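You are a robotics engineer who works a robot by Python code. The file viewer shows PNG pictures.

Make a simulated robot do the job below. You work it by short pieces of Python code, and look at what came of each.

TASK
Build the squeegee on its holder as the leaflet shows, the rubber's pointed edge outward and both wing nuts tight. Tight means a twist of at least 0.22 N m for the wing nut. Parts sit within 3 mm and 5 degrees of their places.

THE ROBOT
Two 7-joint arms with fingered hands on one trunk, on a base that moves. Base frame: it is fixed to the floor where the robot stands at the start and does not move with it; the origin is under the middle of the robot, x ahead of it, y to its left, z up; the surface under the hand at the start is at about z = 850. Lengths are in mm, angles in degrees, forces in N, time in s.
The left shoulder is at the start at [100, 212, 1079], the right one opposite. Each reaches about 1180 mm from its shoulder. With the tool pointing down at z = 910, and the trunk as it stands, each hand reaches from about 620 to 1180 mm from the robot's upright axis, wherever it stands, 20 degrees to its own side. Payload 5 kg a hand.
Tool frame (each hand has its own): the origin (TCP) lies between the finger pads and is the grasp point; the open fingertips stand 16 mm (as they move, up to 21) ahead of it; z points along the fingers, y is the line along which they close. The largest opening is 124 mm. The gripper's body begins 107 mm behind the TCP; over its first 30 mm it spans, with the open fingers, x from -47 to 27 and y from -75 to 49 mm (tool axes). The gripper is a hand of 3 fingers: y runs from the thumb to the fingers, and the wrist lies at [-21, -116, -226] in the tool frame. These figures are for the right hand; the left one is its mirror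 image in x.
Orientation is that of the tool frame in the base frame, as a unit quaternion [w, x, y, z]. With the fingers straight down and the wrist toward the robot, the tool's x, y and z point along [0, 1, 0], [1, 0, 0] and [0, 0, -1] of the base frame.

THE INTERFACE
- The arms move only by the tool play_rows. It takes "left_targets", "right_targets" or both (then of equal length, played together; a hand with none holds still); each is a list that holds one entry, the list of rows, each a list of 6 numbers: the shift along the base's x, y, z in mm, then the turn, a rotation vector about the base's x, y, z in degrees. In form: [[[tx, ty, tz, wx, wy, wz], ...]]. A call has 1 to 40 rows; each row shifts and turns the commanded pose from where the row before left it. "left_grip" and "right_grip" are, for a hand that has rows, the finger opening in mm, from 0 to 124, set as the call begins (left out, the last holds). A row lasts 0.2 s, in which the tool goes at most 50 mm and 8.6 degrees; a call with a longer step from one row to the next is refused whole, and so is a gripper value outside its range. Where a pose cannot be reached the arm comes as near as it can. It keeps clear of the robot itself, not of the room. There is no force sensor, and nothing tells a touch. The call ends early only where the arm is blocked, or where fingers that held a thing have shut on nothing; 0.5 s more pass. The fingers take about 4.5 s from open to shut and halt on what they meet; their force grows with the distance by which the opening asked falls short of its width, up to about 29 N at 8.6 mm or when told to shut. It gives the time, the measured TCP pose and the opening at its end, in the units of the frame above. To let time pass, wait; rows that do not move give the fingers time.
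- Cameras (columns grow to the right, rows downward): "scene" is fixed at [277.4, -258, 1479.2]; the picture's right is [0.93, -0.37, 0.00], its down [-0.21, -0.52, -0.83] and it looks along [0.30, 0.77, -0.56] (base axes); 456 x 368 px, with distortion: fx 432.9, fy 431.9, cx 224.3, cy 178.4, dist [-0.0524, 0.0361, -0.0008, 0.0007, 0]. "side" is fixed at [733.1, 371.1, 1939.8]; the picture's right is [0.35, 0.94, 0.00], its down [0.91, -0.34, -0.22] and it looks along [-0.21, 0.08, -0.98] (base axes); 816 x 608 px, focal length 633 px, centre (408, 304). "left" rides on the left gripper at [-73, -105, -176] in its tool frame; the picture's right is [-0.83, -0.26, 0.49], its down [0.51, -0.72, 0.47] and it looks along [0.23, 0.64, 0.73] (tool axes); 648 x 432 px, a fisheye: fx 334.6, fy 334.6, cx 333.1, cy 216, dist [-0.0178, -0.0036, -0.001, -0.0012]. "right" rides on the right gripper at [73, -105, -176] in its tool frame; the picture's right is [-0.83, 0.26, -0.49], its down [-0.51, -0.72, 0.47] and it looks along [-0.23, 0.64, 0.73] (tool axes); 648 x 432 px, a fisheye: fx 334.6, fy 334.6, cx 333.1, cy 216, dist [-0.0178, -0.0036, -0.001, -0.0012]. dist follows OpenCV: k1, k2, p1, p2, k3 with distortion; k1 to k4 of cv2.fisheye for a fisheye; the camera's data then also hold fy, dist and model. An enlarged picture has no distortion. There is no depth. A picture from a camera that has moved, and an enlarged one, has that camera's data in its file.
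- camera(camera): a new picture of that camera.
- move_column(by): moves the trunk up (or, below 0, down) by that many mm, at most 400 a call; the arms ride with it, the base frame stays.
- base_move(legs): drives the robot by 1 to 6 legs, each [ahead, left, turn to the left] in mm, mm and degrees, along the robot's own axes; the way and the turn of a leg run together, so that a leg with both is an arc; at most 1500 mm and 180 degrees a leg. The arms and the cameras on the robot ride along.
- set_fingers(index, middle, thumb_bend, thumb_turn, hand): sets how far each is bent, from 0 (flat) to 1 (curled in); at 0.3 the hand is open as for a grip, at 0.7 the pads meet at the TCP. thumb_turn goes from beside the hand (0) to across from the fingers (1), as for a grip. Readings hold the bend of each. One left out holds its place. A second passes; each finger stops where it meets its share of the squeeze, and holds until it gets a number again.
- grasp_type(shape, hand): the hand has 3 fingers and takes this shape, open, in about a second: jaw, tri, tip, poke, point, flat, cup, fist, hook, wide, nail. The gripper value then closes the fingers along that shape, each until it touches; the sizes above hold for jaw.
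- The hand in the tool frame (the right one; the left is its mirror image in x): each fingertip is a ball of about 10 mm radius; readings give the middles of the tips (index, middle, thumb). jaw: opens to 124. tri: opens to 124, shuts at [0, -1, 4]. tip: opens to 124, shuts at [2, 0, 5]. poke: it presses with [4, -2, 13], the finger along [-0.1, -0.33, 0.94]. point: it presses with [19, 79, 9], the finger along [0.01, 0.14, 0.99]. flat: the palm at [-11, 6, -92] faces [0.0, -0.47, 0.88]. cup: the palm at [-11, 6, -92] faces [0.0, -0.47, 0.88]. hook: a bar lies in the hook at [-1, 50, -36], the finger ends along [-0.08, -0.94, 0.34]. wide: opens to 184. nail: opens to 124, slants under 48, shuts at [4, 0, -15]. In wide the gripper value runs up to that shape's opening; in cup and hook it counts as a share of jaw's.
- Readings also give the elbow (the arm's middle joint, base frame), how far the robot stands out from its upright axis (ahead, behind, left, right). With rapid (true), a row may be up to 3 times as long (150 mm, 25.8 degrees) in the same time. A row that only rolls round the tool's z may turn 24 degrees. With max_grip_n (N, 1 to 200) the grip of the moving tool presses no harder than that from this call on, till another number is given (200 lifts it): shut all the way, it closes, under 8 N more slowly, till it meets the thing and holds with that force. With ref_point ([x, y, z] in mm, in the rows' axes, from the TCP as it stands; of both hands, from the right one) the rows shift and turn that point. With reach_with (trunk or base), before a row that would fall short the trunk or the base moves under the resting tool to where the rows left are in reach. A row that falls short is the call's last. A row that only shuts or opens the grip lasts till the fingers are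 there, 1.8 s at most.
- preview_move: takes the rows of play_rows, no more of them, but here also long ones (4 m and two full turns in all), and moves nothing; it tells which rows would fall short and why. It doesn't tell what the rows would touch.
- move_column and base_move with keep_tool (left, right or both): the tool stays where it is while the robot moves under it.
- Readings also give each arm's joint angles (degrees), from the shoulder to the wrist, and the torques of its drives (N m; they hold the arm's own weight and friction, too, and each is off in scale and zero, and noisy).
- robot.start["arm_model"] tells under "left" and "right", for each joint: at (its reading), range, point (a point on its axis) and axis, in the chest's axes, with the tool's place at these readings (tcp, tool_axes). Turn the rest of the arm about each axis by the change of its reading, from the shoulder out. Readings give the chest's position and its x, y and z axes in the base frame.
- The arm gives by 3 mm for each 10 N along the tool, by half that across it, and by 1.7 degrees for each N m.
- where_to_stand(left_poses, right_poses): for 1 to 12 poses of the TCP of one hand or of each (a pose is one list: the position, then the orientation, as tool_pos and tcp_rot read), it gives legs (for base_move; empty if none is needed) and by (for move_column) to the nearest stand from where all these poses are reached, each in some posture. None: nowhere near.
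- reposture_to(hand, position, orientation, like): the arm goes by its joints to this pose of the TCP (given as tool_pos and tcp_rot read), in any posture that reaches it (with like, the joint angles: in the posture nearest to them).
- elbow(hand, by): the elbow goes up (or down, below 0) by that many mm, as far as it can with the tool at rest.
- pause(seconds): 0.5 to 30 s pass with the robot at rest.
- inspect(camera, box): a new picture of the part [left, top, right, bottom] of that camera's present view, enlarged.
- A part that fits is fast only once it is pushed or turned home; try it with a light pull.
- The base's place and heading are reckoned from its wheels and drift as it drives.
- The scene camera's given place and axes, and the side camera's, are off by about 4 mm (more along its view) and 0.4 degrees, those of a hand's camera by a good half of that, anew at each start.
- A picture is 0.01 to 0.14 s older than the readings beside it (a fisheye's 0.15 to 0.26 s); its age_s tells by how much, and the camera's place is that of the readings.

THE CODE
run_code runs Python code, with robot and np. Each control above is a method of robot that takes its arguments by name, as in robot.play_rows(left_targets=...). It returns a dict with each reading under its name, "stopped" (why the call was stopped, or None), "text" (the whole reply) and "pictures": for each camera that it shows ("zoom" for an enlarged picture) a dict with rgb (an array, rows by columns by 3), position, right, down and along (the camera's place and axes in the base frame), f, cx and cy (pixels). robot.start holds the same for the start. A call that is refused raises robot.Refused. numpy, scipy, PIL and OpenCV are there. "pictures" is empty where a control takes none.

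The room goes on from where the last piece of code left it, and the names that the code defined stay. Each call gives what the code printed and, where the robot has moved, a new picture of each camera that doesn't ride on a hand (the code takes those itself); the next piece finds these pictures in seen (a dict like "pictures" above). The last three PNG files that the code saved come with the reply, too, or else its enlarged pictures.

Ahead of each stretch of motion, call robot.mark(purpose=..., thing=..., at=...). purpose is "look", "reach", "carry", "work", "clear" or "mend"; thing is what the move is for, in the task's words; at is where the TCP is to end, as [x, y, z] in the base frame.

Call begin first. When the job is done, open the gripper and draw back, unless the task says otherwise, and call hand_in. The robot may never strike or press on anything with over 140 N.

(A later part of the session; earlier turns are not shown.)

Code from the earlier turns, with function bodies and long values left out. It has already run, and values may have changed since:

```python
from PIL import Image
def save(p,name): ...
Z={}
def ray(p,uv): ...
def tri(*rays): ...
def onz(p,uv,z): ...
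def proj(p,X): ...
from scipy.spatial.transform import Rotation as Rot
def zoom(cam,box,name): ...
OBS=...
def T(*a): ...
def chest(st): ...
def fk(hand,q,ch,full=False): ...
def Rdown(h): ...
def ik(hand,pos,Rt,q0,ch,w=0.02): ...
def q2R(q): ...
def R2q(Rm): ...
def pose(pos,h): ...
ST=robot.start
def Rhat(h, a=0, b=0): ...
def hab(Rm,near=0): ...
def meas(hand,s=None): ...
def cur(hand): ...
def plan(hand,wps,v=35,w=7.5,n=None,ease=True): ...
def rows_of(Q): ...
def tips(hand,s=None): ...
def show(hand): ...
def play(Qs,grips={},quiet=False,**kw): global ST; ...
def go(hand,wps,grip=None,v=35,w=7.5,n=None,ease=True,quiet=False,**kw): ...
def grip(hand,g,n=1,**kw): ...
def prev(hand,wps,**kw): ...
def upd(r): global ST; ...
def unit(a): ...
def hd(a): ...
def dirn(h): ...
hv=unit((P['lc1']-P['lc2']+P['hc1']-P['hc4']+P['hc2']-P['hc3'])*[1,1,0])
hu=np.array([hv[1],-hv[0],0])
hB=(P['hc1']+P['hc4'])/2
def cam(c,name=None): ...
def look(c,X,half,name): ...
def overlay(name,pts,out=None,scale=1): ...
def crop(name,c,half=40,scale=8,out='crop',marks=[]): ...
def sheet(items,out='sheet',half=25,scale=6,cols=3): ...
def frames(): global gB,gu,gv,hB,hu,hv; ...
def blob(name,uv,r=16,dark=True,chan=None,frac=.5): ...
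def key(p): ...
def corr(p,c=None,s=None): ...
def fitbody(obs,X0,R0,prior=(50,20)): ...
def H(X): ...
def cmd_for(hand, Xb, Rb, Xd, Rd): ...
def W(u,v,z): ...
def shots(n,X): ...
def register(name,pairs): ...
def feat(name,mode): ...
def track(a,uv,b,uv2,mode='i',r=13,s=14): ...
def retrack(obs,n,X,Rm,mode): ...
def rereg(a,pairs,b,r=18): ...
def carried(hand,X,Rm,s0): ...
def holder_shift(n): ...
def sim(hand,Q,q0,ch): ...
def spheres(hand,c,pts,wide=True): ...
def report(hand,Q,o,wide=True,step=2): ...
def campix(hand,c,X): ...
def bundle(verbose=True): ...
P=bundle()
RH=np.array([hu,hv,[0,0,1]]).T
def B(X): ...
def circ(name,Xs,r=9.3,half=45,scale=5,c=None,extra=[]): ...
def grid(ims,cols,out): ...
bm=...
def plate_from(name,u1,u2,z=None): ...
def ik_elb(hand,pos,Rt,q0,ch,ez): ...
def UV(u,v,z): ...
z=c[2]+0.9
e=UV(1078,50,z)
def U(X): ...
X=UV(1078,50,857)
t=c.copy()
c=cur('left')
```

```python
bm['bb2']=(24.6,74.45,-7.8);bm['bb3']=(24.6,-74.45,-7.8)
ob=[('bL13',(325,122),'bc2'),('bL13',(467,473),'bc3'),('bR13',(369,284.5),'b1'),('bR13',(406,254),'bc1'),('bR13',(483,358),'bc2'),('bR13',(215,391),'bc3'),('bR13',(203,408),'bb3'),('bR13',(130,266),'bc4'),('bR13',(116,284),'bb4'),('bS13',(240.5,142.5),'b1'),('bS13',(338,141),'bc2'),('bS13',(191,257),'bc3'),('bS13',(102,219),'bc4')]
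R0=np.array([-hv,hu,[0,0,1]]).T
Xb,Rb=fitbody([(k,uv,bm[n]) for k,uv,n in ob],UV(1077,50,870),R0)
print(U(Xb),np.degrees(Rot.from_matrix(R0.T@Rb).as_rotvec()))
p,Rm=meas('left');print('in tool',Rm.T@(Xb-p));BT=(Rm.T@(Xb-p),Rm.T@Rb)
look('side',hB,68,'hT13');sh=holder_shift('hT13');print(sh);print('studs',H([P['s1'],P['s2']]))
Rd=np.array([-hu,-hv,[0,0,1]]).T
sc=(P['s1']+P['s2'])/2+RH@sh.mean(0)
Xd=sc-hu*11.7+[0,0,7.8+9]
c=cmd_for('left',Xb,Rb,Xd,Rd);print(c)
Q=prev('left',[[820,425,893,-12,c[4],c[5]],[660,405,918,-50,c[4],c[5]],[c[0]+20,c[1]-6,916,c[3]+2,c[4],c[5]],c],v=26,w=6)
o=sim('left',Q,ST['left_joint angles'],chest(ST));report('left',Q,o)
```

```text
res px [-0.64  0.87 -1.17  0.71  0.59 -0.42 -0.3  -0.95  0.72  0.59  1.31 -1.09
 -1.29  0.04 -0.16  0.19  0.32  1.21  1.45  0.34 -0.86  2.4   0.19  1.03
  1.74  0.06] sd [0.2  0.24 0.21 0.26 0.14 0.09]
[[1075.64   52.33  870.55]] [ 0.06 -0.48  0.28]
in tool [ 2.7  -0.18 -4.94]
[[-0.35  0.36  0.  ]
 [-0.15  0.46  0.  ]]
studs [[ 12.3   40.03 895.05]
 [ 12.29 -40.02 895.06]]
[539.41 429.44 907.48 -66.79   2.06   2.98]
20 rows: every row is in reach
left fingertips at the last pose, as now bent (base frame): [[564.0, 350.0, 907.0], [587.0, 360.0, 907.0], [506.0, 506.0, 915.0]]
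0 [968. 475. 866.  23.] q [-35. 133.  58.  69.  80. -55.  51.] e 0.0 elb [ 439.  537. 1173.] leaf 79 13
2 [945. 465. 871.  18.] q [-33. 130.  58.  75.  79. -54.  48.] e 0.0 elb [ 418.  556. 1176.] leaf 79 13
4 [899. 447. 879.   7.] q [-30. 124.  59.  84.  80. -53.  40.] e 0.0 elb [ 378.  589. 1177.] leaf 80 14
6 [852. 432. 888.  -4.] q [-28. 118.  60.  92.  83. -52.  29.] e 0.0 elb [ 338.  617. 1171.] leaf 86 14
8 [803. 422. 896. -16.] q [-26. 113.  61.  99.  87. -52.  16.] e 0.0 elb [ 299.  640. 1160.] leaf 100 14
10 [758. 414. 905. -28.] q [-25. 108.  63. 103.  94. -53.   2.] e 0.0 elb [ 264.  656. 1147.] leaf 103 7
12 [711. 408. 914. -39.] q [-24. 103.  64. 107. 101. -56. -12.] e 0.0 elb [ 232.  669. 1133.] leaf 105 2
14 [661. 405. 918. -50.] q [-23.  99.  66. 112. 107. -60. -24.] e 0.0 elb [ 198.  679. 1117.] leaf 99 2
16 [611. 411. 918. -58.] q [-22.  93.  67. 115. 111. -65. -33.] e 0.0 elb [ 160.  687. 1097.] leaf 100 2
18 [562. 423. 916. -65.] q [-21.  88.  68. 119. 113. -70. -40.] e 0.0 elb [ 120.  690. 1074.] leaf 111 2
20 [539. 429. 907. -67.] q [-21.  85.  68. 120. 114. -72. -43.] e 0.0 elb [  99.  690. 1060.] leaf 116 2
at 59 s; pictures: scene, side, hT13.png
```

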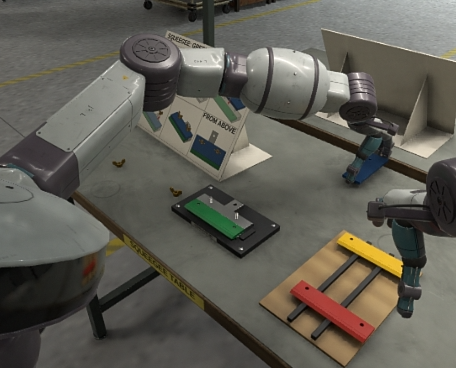

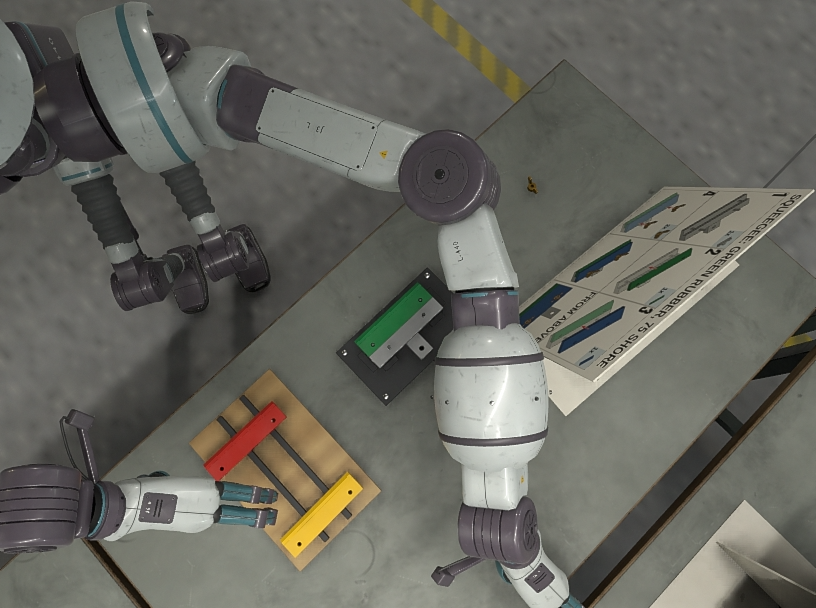

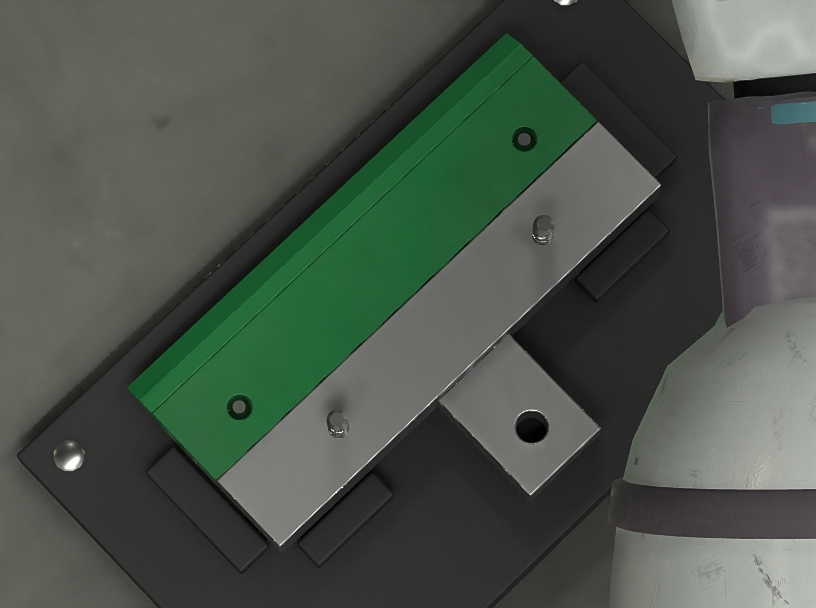

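```python
s0=ST
robot.mark(purpose='carry',thing='blue clamp plate',at=[float(c[0]),float(c[1]),882.])
play({'left':Q})
def shots2(n,X):
    look('left',X,150,'hL%d'%n);look('right',X,54,'hR%d'%n);look('side',X,68,'hT%d'%n);look('scene',X,40,'hS%d'%n)
shots2(14,hB+[0,0,20])
Xp,Rp=carried('left',Xb,Rb,s0)
def combo(names,out,size=648):
    ims=[]
    for n in names:
        im=Image.open(n+'.png');s=size/im.height;ims.append(np.array(im.resize((int(im.width*s),size),Image.BICUBIC)))
    Image.fromarray(np.hstack(ims)).save(out+'.png')
for k in('hL14','hR14','hT14','hS14'):
    pts=[Xp+Rp@np.array(m) for m in bm.values()];overlay(k,pts);print(k,{n:tuple(uv.round(0)) for n,uv in zip(bm,proj(corr(Z[k]),pts))}.__repr__().replace('np.float64',''))
combo(['hL14','hR14'],'c1')
```

```text
left t 63.3 meas [540.4 430.9 906.5] [-66.74   2.19   3.02] cmd [539.41 429.44 907.48 -66.79   2.06   2.98] gap 148.0 stopped None
  tips [[-9.2, 82.8, -2.9], [16.0, 83.5, -1.9], [-0.3, -82.8, -4.6]] bend [0.26, 0.25, 0.0, 1.0]
  q [-16.7, 84.6, 63.0, 120.4, 113.2, -72.0, -43.3] tau [14.23, 19.04, 16.84, 0.41, 0.97, 1.2, 0.21] elbow [97.6, 691.2, 1059.2] chest [84.3, -0.2, 1091.1]
hL14 {'b1': ((249.0), (214.0)), 'b2': ((300.0), (395.0)), 'bc1': ((212.0), (171.0)), 'bc2': ((295.0), (112.0)), 'bc3': ((435.0), (459.0)), 'bc4': ((298.0), (522.0)), 'bb1': ((222.0), (178.0)), 'bb4': ((311.0), (521.0)), 'bb2': ((304.0), (121.0)), 'bb3': ((444.0), (460.0))}
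hR14 {'b1': ((481.0), (418.0)), 'b2': ((397.0), (262.0)), 'bc1': ((558.0), (492.0)), 'bc2': ((403.0), (484.0)), 'bc3': ((245.0), (173.0)), 'bc4': ((401.0), (206.0)), 'bb1': ((555.0), (510.0)), 'bb4': ((401.0), (227.0)), 'bb2': ((402.0), (504.0)), 'bb3': ((247.0), (196.0))}
hT14 {'b1': ((346.0), (429.0)), 'b2': ((554.0), (233.0)), 'bc1': ((287.0), (549.0)), 'bc2': ((164.0), (421.0)), 'bc3': ((552.0), (58.0)), 'bc4': ((675.0), (181.0)), 'bb1': ((288.0), (553.0)), 'bb4': ((673.0), (187.0)), 'bb2': ((167.0), (425.0)), 'bb3': ((551.0), (65.0))}
hS14 {'b1': ((326.0), (190.0)), 'b2': ((179.0), (99.0)), 'bc1': ((419.0), (216.0)), 'bc2': ((326.0), (278.0)), 'bc3': ((50.0), (100.0)), 'bc4': ((143.0), (49.0)), 'bb1': ((418.0), (233.0)), 'bb4': ((143.0), (65.0)), 'bb2': ((325.0), (294.0)), 'bb3': ((51.0), (116.0))}
at 63 s; pictures: scene, side, hT14.png, hS14.png, c1.png
```

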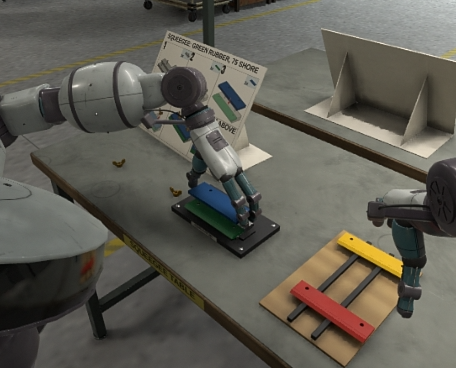

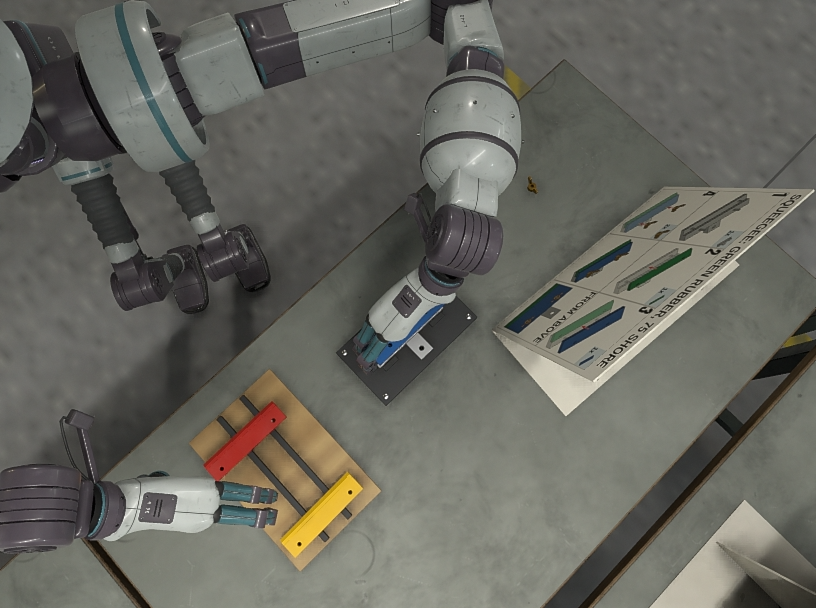

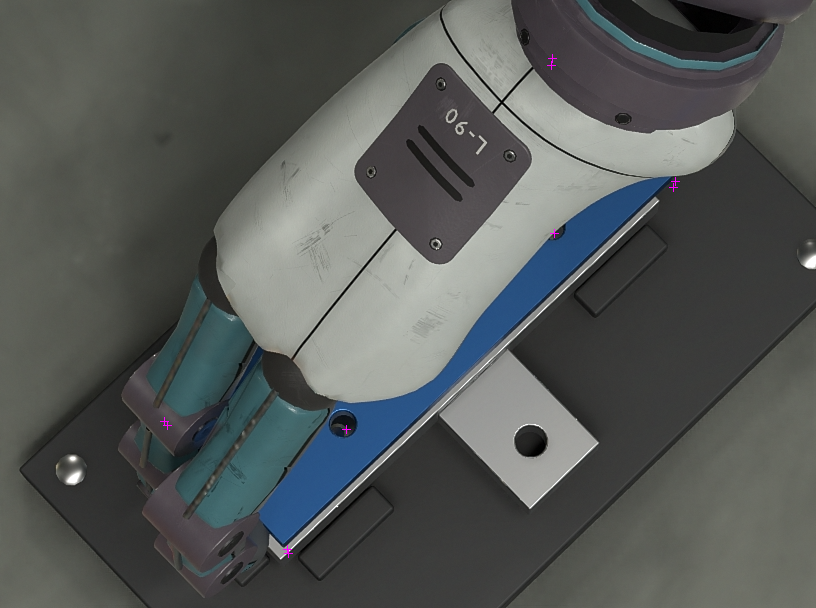

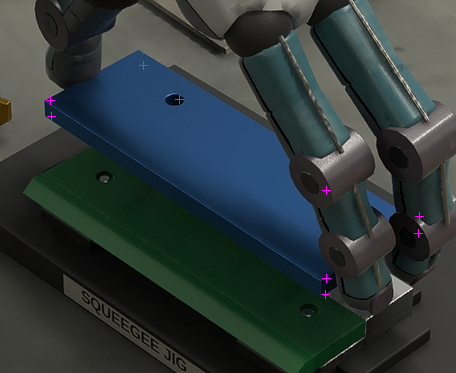

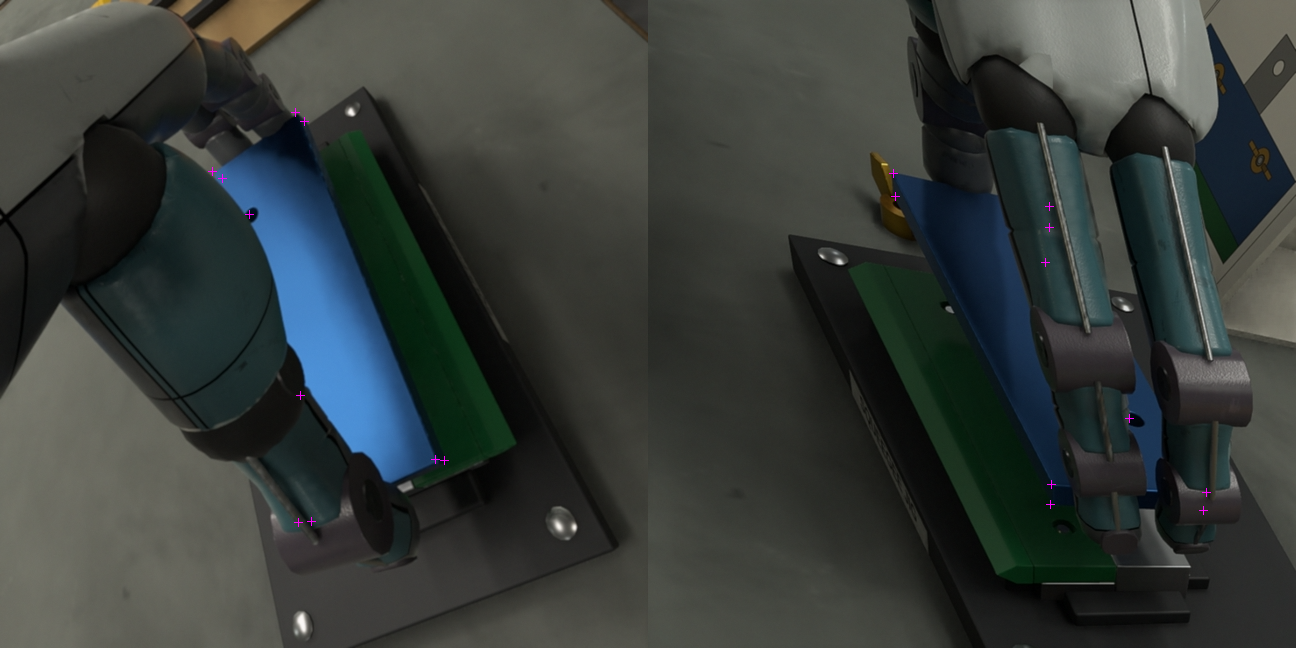

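```python
regR=[(n,OBS[n]['hR11']) for n in('rv','rvFL','jFL')]
regR14=rereg('hR11',regR,'hR14',r=14)
regL14=[('rvFR',(352,110)),('rvFL',(561.5,523)),('rv',(303,626.5)),('jFR',(363,86)),('jFL',(612,546))]
register('hL14',regL14)
ob=[('hT14',(343,423),'b1'),('hT14',(284,545),'bc1'),('hS14',(174.5,99.5),'b2'),('hS14',(45,101),'bc3'),('hS14',(138,50),'bc4'),('hS14',(46,116),'bb3'),('hL14',(296,113),'bc2'),('hL14',(436,458),'bc3'),('hL14',(251,214),'b1'),('hR14',(248,174),'bc3'),('hR14',(487,419),'b1'),('hR14',(408,486),'bc2')]
sheet([(k,uv) for k,uv,n in ob]+[('hL14',uv) for n,uv in regL14]+[('hR14',uv) for n,uv in regR14],cols=5,half=20,scale=6)
Xb,Rb=fitbody([(k,uv,bm[n]) for k,uv,n in ob],Xp,Rp)
def plate_rep():print('holes',H([Xb+Rb@[-11.7,-39.85,-7.8],Xb+Rb@[-11.7,39.85,-7.8]]),'rot',np.degrees(Rot.from_matrix(Rb@Rd.T).as_rotvec())@RH)
plate_rep()
```

```text
hR14 shot [-0.1  -0.08 -0.21  0.07 -0.05 -0.04] res [ 0.1  -0.19  0.78 -1.1  -0.91  1.21]
hL14 shot [ 0.36 -1.35 -1.35  0.05  0.01 -0.08] res [-0.6  -0.66 -1.12 -1.26 -1.41 -0.85 -0.71  1.16  3.13  1.09]
res px [-0.19  2.47  0.23  1.35  0.92 -0.01  1.48  0.01  0.97 -0.44  1.32  1.06
 -0.87  1.18  1.    0.45 -0.95  1.29 -6.67 -0.84 -7.02 -0.07 -5.56 -0.45] sd [0.13 0.12 0.16 0.19 0.35 0.1 ]
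holes [[ 13.4   41.34 904.53]
 [ 13.69 -38.36 903.97]] rot [ 0.4  -0.09  0.21]
at 63 s; pictures: sheet.png
```

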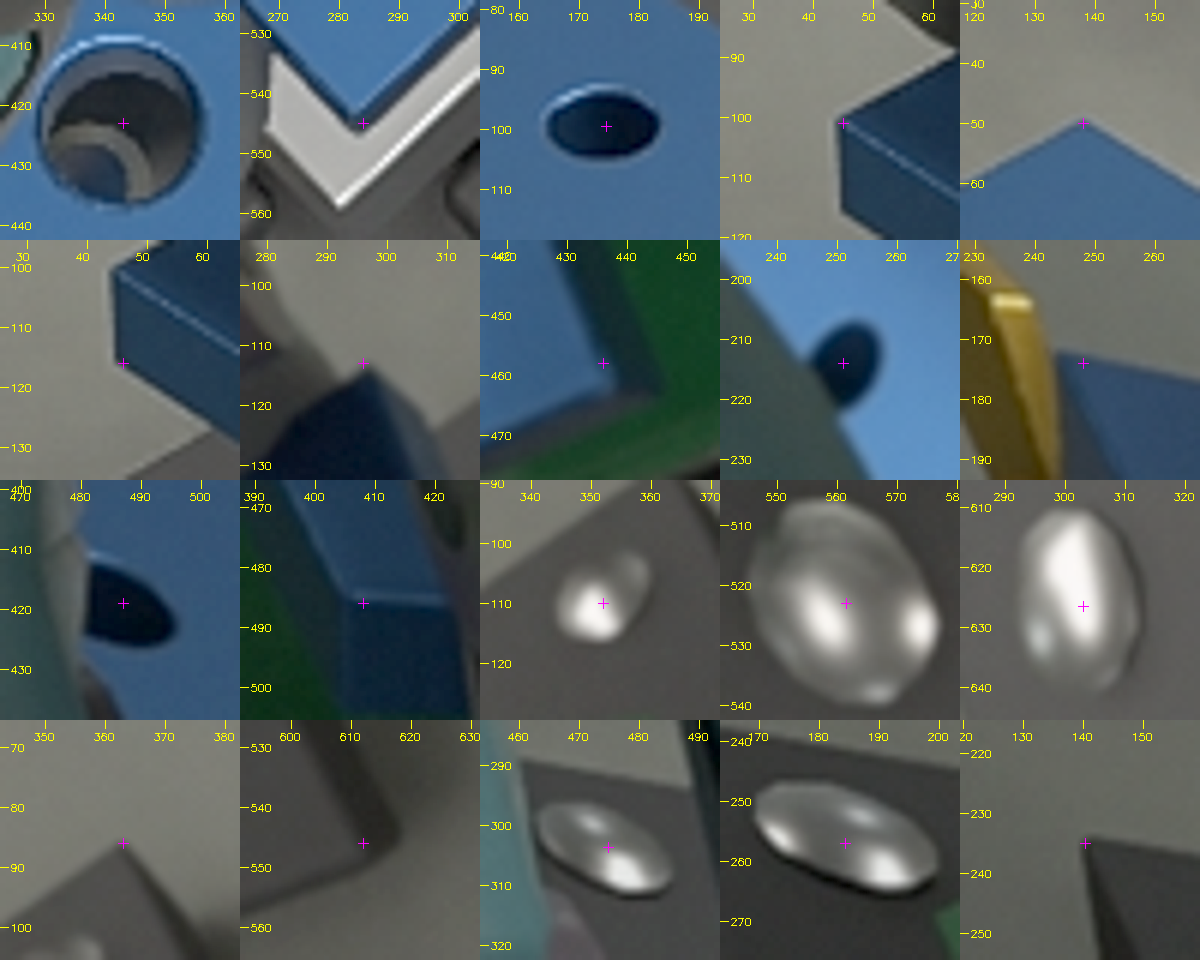

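```python
regL14=[('rvFR',(352,108.8)),('rvFL',(561,522.5)),('rv',(302.3,625.3)),('jFR',(362.5,86)),('jFL',(613,549))]
register('hL14',regL14)
ob=[('hT14',(342.6,422.8),'b1'),('hT14',(283,544.5),'bc1'),('hS14',(174,99),'b2'),('hS14',(44,100),'bc3'),('hS14',(138,49.5),'bc4'),('hS14',(44.7,115.5),'bb3'),('hL14',(296.5,113.5),'bc2'),('hL14',(439,462.5),'bc3'),('hL14',(251,214.5),'b1'),('hR14',(243,172),'bc3'),('hR14',(485,419),'b1'),('hR14',(405.5,484.5),'bc2')]
obs14=[(k,uv,bm[n]) for k,uv,n in ob]
Xb,Rb=fitbody(obs14,Xp,Rp);plate_rep()
Xd=sc-hu*11.7+[0,0,7.8+2]
c=cmd_for('left',Xb,Rb,Xd,Rd);c[5]=cur('left')[5];print(c-cur('left'))
s0=ST
go('left',[c],v=6)
def plate_meas(n,s0):
    global Xb,Rb
    shots2(n,hB+[0,0,20]);rereg('hR11',regR,'hR%d'%n,r=14);rereg('hL14',regL14[:2]+regL14[3:],'hL%d'%n)
    Xp,Rp=carried('left',Xb,Rb,s0);Xb,Rb=fitbody(retrack(obs14,n,Xp,Rp,'b'),Xp,Rp);plate_rep()
plate_meas(15,s0);print('studs',H([P['s1'],P['s2']])+sh.mean(0))
```

```text
hL14 shot [ 0.54 -1.44 -0.89 -0.03 -0.03 -0.15] res [-0.39 -0.06 -0.68 -0.13 -1.35  0.45  0.05  0.54  2.17 -1.09]
res px [ 0.76  0.86  1.5  -0.12  0.46  0.28  1.55  0.2   0.28 -0.14  1.62  0.77
 -0.25  0.49 -1.58 -1.47 -0.11  0.98 -2.17 -0.16 -6.45 -0.66 -5.04 -0.17] sd [0.11 0.14 0.16 0.18 0.34 0.11]
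holes [[ 13.29  41.82 904.42]
 [ 13.38 -37.88 903.79]] rot [0.45 0.17 0.06]
[-0.59 -1.91 -7.09 -0.05 -0.45  0.  ]
left t 64.4 meas [539.5 428.1 898.5] [-66.76   1.65   2.8 ] cmd [538.82 427.53 900.39 -66.84   1.61   2.98] gap 148.0 stopped None
  tips [[-9.2, 82.8, -2.9], [16.0, 83.5, -1.9], [-0.3, -82.8, -4.6]] bend [0.26, 0.25, 0.0, 1.0]
  q [-16.9, 84.2, 62.3, 120.8, 113.1, -70.9, -43.7] tau [15.3, 19.36, 17.14, 1.04, 0.83, 1.37, 0.24] elbow [95.8, 692.7, 1057.3] chest [84.4, -0.2, 1091.1]
weak hR11 (480.5, 297) 0.40030747652053833
hR15 shot [ 0.62  0.7  -1.39 -0.06 -0.08  0.13] res [ 4.45  0.89 -1.01 -1.44 -2.45  1.03]
hL15 shot [ 0.63 -0.2  -1.   -0.02  0.08 -0.07] res [-0.48 -0.48 -1.53  0.29  0.28  0.22  1.81 -0.21]
weak hR14 (243, 172) 0.8057986497879028
res px [ 3.07 -0.48  2.89 -1.97  0.6   0.55  2.44  1.58  1.06  0.07  2.8   1.99
 -0.12 -0.61 -1.87 -0.64 -0.66 -0.27 -1.64 -5.94 -1.47  0.19 -0.78  0.66] sd [0.12 0.15 0.17 0.19 0.49 0.1 ]
holes [[ 12.31  40.52 895.45]
 [ 11.89 -39.17 896.37]] rot [-0.66 -0.49 -0.3 ]
studs [[ 12.04  40.45 895.05]
 [ 12.04 -39.61 895.06]]
at 64 s; pictures: scene, side, hR15.png, hT15.png, hS15.png
```

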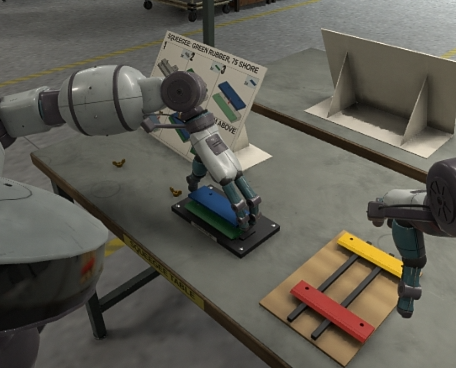

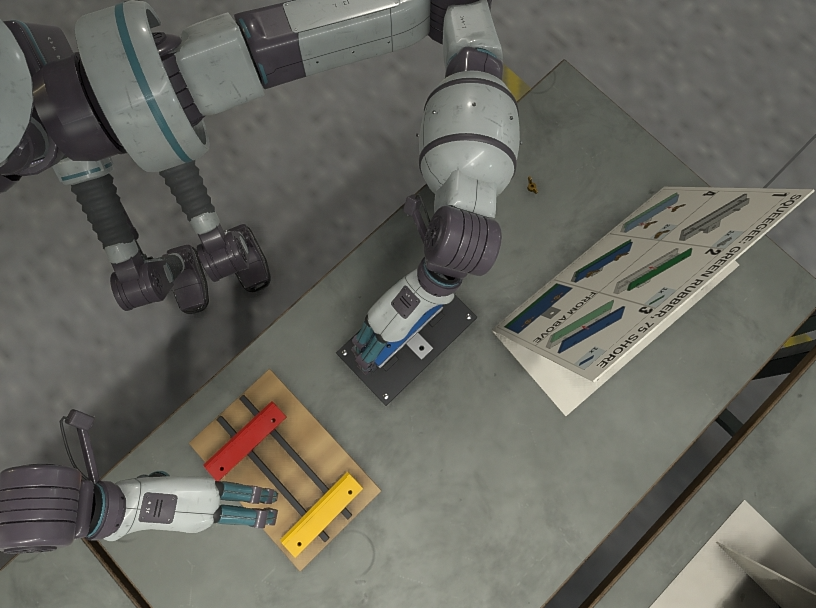

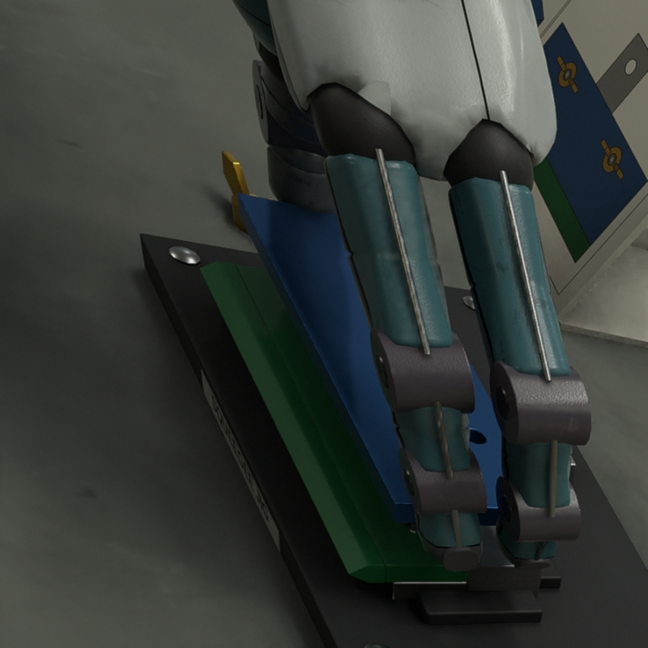

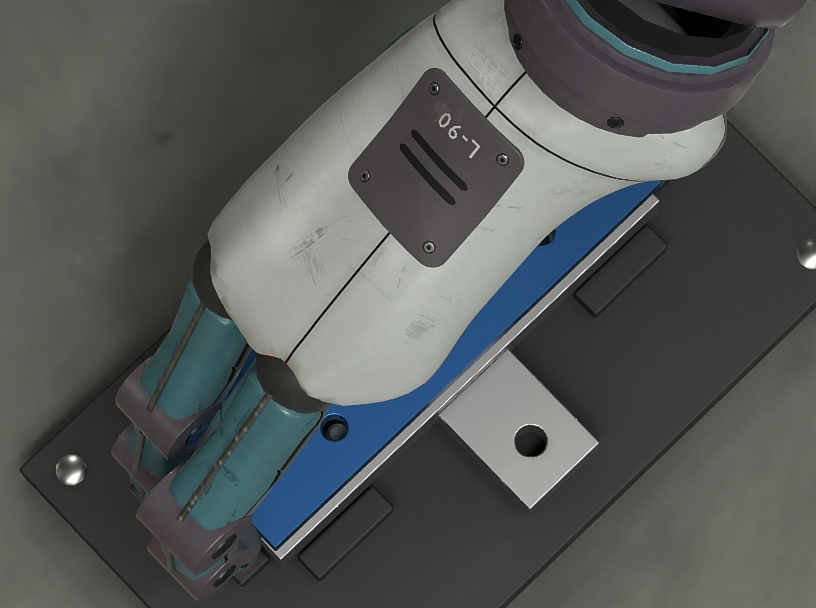

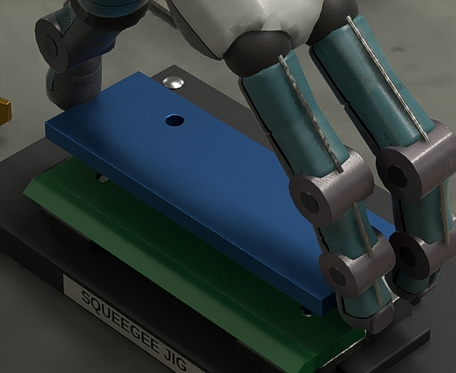

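```python
c=cur('left');d=hu*0.3-hv*0.2;s0=ST
robot.mark(purpose='carry',thing='blue clamp plate',at=(c[:3]+d+[0,0,-16.5]).tolist())
go('left',[c+np.r_[d[:2],-1,0,0.1,0],c+np.r_[d[:2],-16.5,0,0.2,0]],v=3)
shots2(16,hB+[0,0,10])
```

```text
left t 66.2 meas [538.7 427.6 883. ] [-66.75   1.83   3.07] cmd [539.17 427.47 883.89 -66.84   1.81   2.98] gap 148.0 stopped None
  tips [[-9.2, 82.8, -2.9], [16.0, 83.5, -1.9], [-0.3, -82.8, -4.6]] bend [0.26, 0.25, 0.0, 1.0]
  q [-23.4, 84.3, 66.5, 121.1, 112.4, -68.8, -44.5] tau [15.05, 16.98, 16.77, 0.59, 0.88, 1.39, 0.2] elbow [93.9, 690.7, 1057.9] chest [83.8, -0.5, 1090.9]
at 66 s; pictures: scene, side, hR16.png, hT16.png, hS16.png
```

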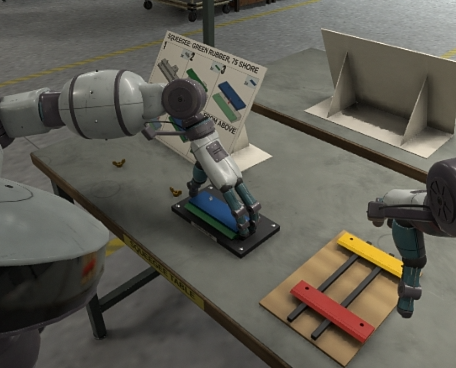

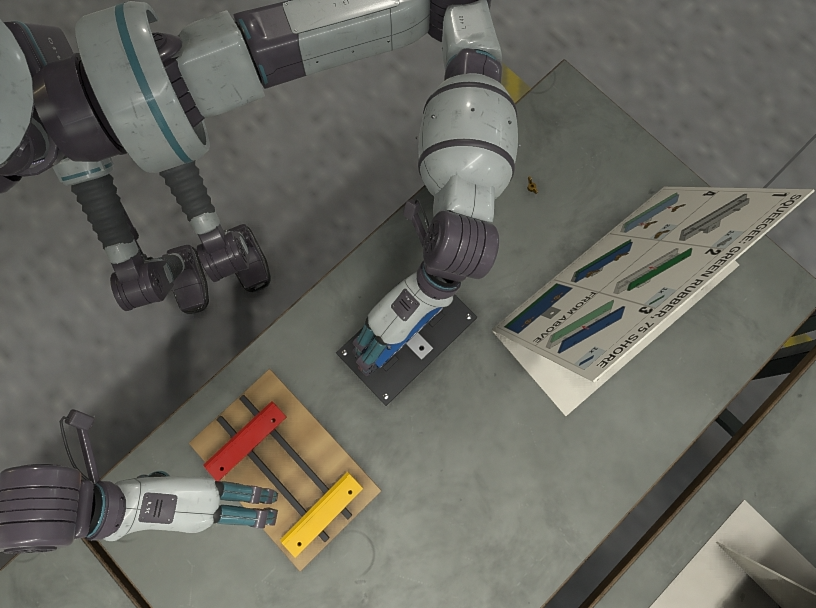

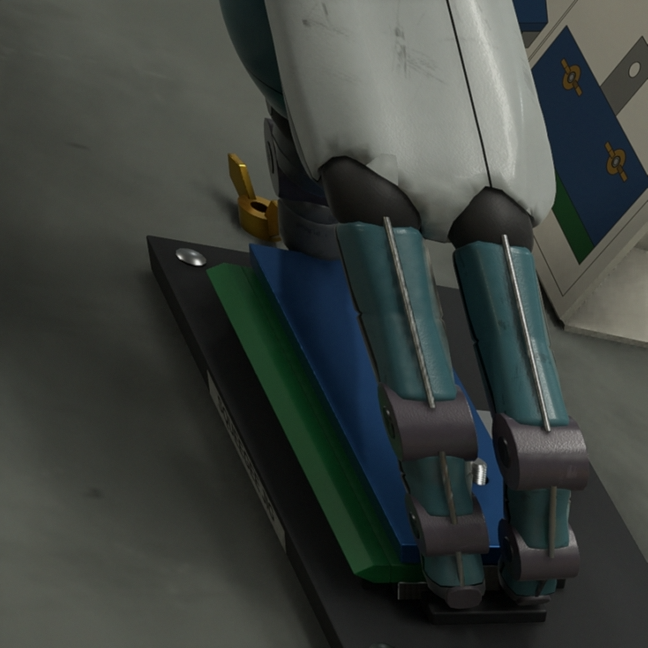

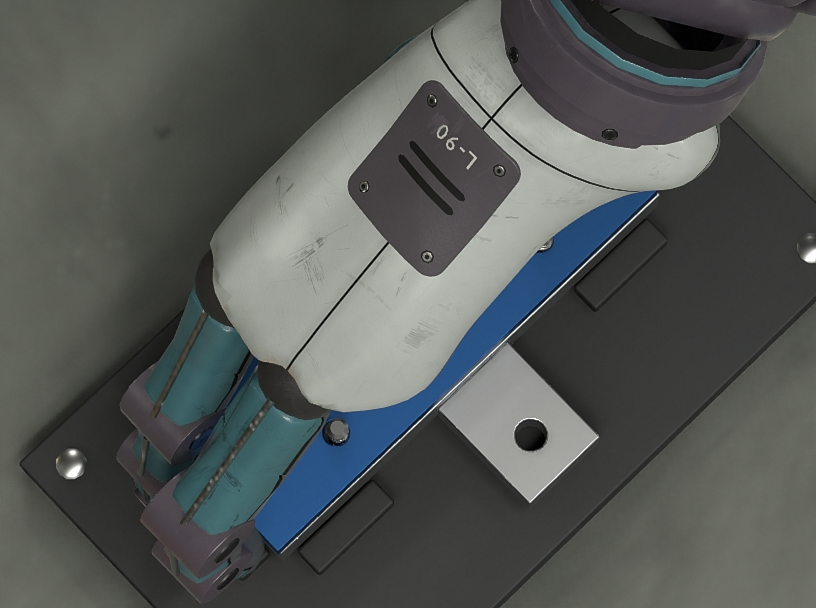

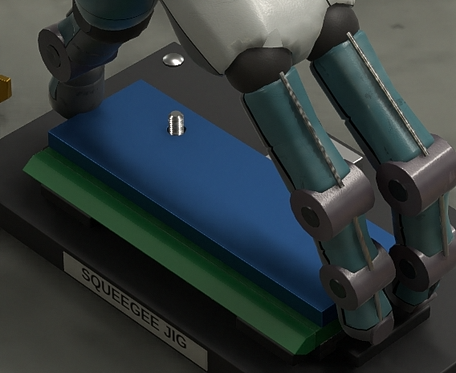

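```python
c=cur('left')
robot.mark(purpose='clear',thing='blue clamp plate',at=(c[:3]+[-4,10,52]).tolist())
Q=np.array([c+np.r_[dx,dy,dz,dh,0,0] for dx,dy,dz,dh in[(0,0,0,0),(0,0,0,0),(0,0,0,0),(0,0,1,0),(0,0,8,0),(0,0,22,1),(-1,2,38,4),(-3,7,48,9),(-4,10,52,12)]])
play({'left':Q},{'left':160})
robot.mark(purpose='reach',thing='wing nut',at=[float(P['n2'][0]),float(P['n2'][1]),850.])
upd(robot.grasp_type(shape='nail',hand='left'));show('left')
look('right',hB+[0,0,10],54,'hR17');look('scene',hB+[0,0,10],40,'hS17');look('right',cur('left')[:3]+[0,0,30],90,'hand17')
```

```text
left t 69.1 meas [535.3 437.2 934.1] [-55.     1.76   3.2 ] cmd [535.17 437.47 935.89 -54.84   1.81   2.98] gap 157.4 stopped None
  tips [[-9.4, 89.2, -8.0], [17.1, 90.2, -7.1], [-0.8, -87.8, -7.5]] bend [0.23, 0.22, 0.0, 1.0]
  q [-19.0, 82.3, 70.3, 122.9, 108.5, -72.1, -30.0] tau [13.03, 18.8, 15.72, 0.27, 0.74, 1.43, 0.21] elbow [80.2, 690.7, 1053.2] chest [83.7, -0.4, 1090.9]
left t 70.0 meas [535.1 436.8 934.3] [-54.89   1.94   3.38] cmd [535.17 437.47 935.89 -54.84   1.81   2.98] gap 110.2 stopped None
  tips [[-0.1, 69.6, 3.4], [12.4, -3.6, -54.1], [-1.3, -72.2, 2.3]] bend [0.32, 0.92, 0.33, 0.97]
  q [-19.0, 82.3, 70.3, 122.9, 108.5, -72.1, -30.0] tau [12.59, 18.58, 16.03, 0.39, 0.7, 1.32, 0.19] elbow [80.7, 689.9, 1048.6] chest [83.5, -0.4, 1090.9]
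at 72 s; pictures: scene, side, hR17.png, hS17.png, hand17.png
```

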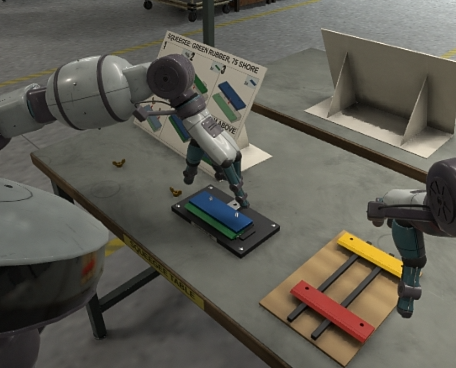

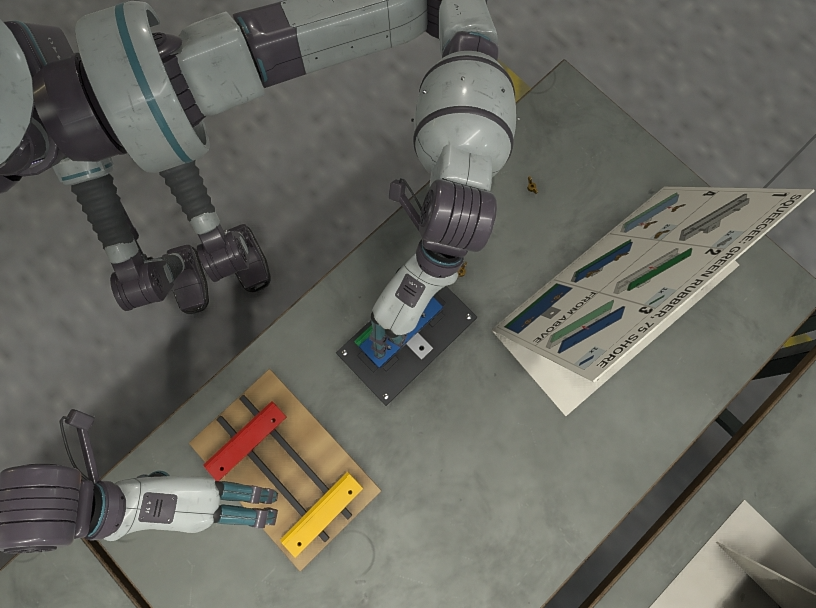

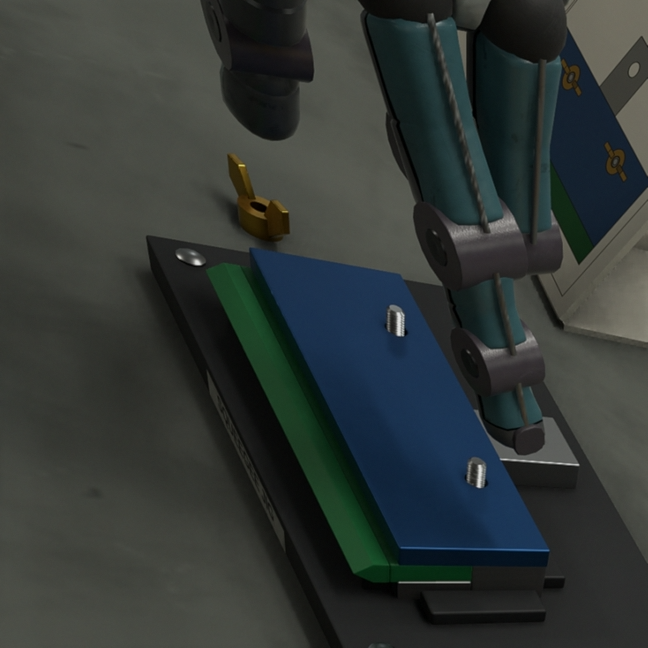

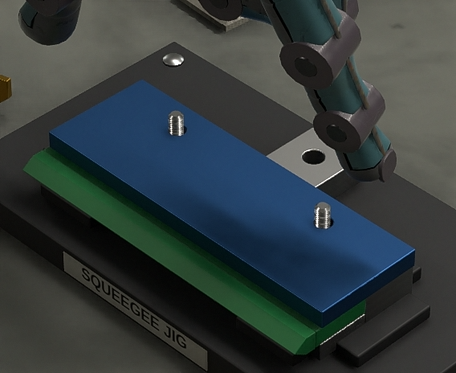

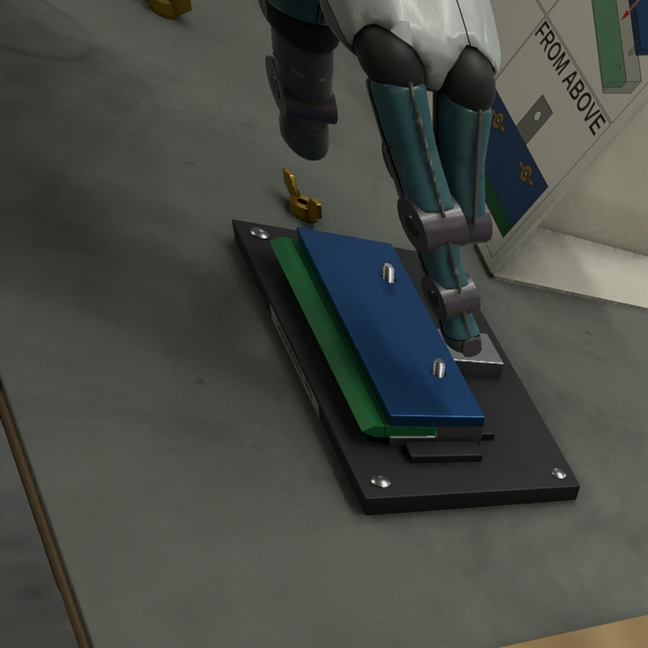

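```python
look('right',P['n2'],20,'nR');look('right',P['n1'],20,'nR1')
grid([crop('nt',(206,530),56,4,None),crop('nt',(598,58),56,4,None),crop('hL',(92,588),56,4,None),crop('ns',(387,268),56,4,None),crop('ns',(62,104),56,4,None),crop('hR17',(259,198),56,4,None)],3,'sheet')
crop('hR17',(476,473),25,14,'crop')
```

```text
at 75 s; pictures: nR1.png, sheet.png, crop.png
```

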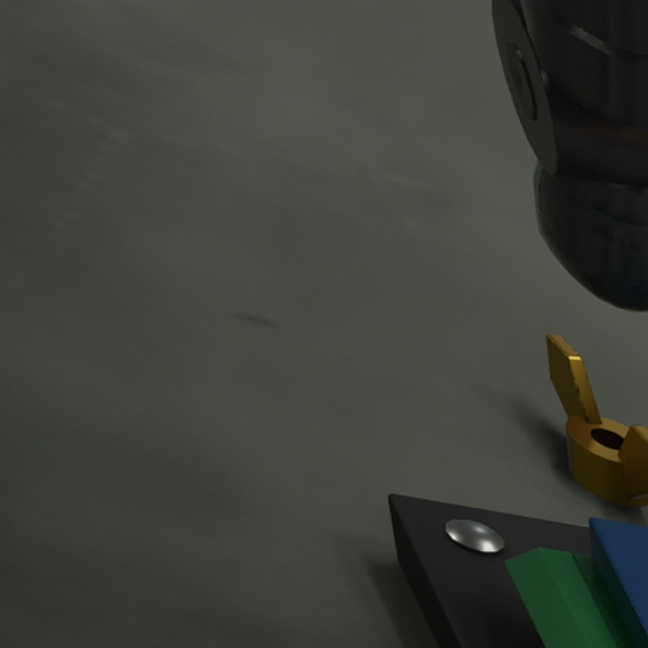

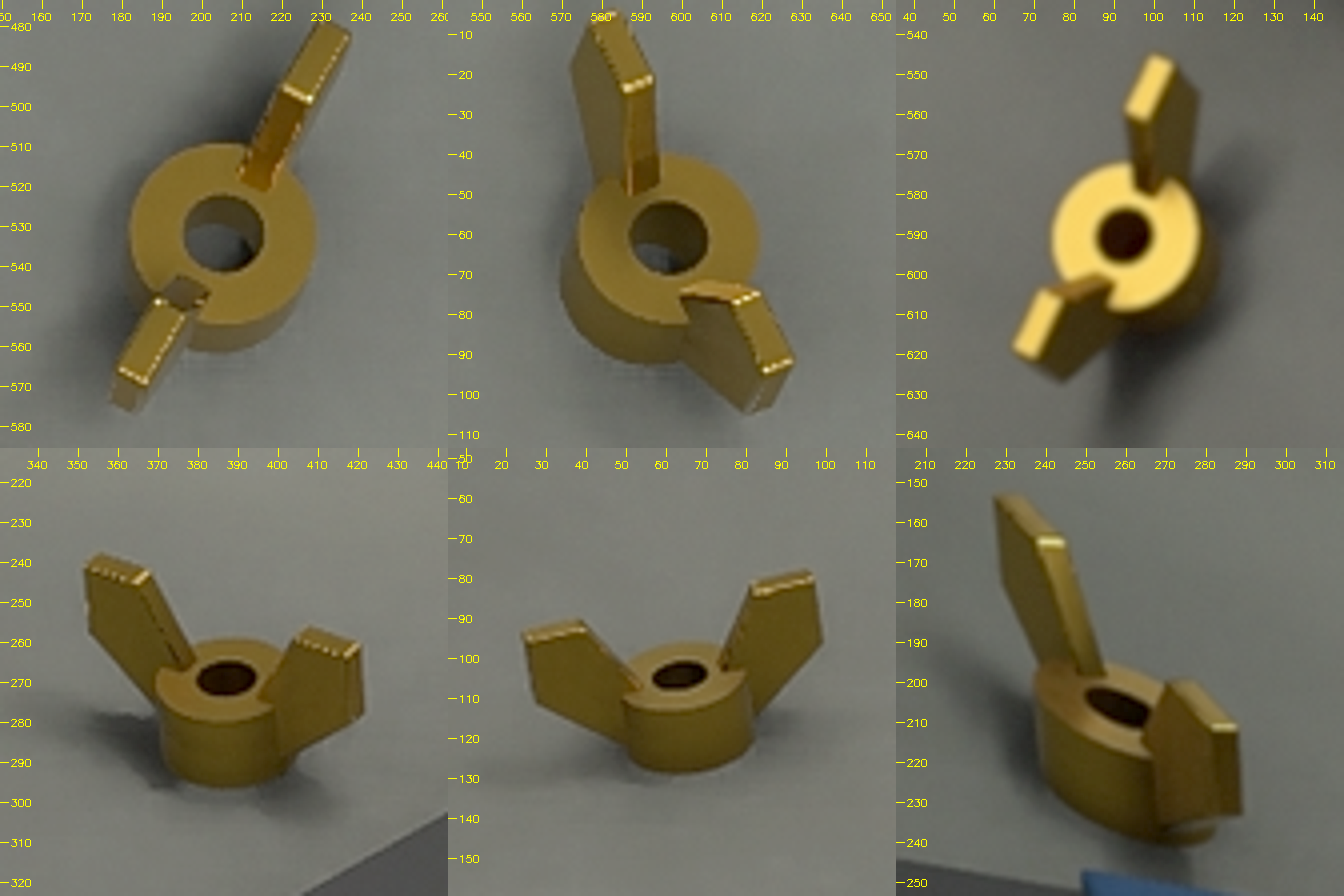

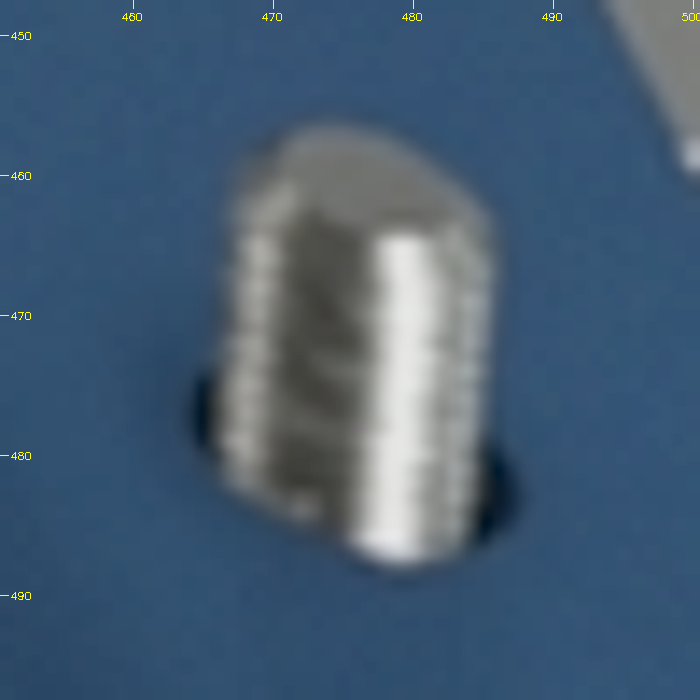

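```python
n2=T('nt',(205.3,531.6),'hL',(92.8,590.5),'ns',(387,268.8),'n2')
wa=T('nt',(233.5,480.5),'hL',(102,546),'ns',(354,239.5),'wing a out');wb=T('nt',(182.5,568),'hL',(67.5,620.5),'ns',(418.5,262.5),'wing b out')
ia=T('nt',(223.5,497),'hL',(96,560),'ns',(365.5,243.5),'wing a in');ib=T('nt',(192.5,550),'hL',(74,605),'ns',(406,258.5),'wing b in')
lb=T('nt',(180,574.5),'hL',(74.5,625.5),'ns',(419.5,279),'wing b low')
print(np.linalg.norm(wa-wb)/2,np.linalg.norm(ia-ib)/2,hd(wa-wb),(wa+wb)/2-n2)
print('hub d',np.linalg.norm(onz(corr(Z['nt']),(182,531),n2[2])-onz(corr(Z['nt']),(229,531),n2[2])),'hole',np.linalg.norm(onz(corr(Z['nt']),(195.3,531),n2[2])-onz(corr(Z['nt']),(215.5,531),n2[2])))
n1=T('nt',(596.5,60.6),'ns',(63.5,104),'n1');n1=onz(corr(Z['nt']),(596.5,60.6),n2[2])
va=onz(corr(Z['nt']),(580.5,5),wa[2]);vb=onz(corr(Z['nt']),(623.5,93.5),wa[2]);print(n1,(va+vb)/2,hd(vb-va))
h2=hd(wa-wb)-90;h1=hd(vb-va)+90
Q=prev('left',[[505,510,935,-10,1,1],[n2[0],n2[1]-2,915,h2-3],[n2[0],n2[1],885,h2]],n=18)
o=sim('left',Q,ST['left_joint angles'],chest(ST));report('left',Q,o,wide=False)
```

```text
n2 [479.19 564.84 859.56] [0.07, 0.18, 0.12]
wing a out [473.13 561.01 886.65] [13.08, 14.01, 9.65]
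wing b out [485.47 568.54 852.2 ] [13.59, 15.68, 9.44]
wing a in [475.39 562.4  880.01] [8.11, 8.91, 6.13]
wing b in [483.18 567.14 858.59] [8.16, 9.21, 5.59]
wing b low [485.44 568.28 843.78] [13.48, 15.51, 9.29]
18.680128983320337 11.642861189983304 -148.60290275243568 [ 0.11 -0.07  9.87]
hub d 15.058101354742655 hole 6.471780512111234
n1 [374.32 745.22 859.89] [0.01, 0.01]
[374.19 745.34 859.56] [380.16 739.15 886.65] 1.7320384029913283
18 rows: left hand would fall short: row 15, 16, 17, 18 (row 15: joint 6, 7 at its end (1 is at the shoulder); short by 2.0 mm and 12.0 degrees; another posture of the arm reaches the last pose; with reach_with the robot looks for a place from which the rows are in reach)
left fingertips at the last pose, as now bent (base frame): [[442.0, 626.0, 881.0], [470.0, 555.0, 941.0], [517.0, 504.0, 882.0]]
0 [535. 437. 936. -55.] q [-19.  82.  70. 123. 109. -72. -30.] e 0.0 elb [  82.  690. 1053.] leaf 149 2
2 [525. 463. 936. -37.] q [-19.  78.  73. 126.  99. -72. -13.] e 0.0 elb [  49.  686. 1031.] leaf 141 0
4 [500. 521. 934. -18.] q [-19.  70.  76. 127.  91. -75.   1.] e 0.0 elb [ -2. 673. 999.] leaf 92 0
6 [493. 532. 933. -53.] q [-16.  74.  72. 116. 112. -82. -40.] e 0.0 elb [  26.  680. 1009.] leaf 112 0
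8 [489. 538. 933. -89.] q [-16.  82.  67. 107. 125. -95. -73.] e 0.0 elb [  79.  689. 1046.] leaf 117 2
10 [ 486.  542.  931. -124.] q [ -18.   90.   64.  103.  129. -110. -102.] e 0.0 elb [ 135.  690. 1085.] leaf 97 7
12 [ 483.  546.  930. -160.] q [  16.  102.   21.  105.  126. -115. -136.] e 0.0 elb [ 170.  677. 1170.] leaf 88 7
14 [ 481.  549.  927. -195.] q [  20.  109.   13.  113.  113. -115. -168.] e 0.0 elb [ 181.  660. 1229.] leaf 86 8
16 [ 480.  556.  921. -230.] q [  18.  111.   14.  127.   94. -115. -172.] e 61.7 elb [ 190.  655. 1237.] leaf 114 8
18 [ 479.  565.  885. -239.] q [  18.  147.  -15.  137.   84.  -67. -172.] e 67.9 elb [ 257.  480. 1444.] leaf 99 2
at 77 s; pictures: scene, side
```

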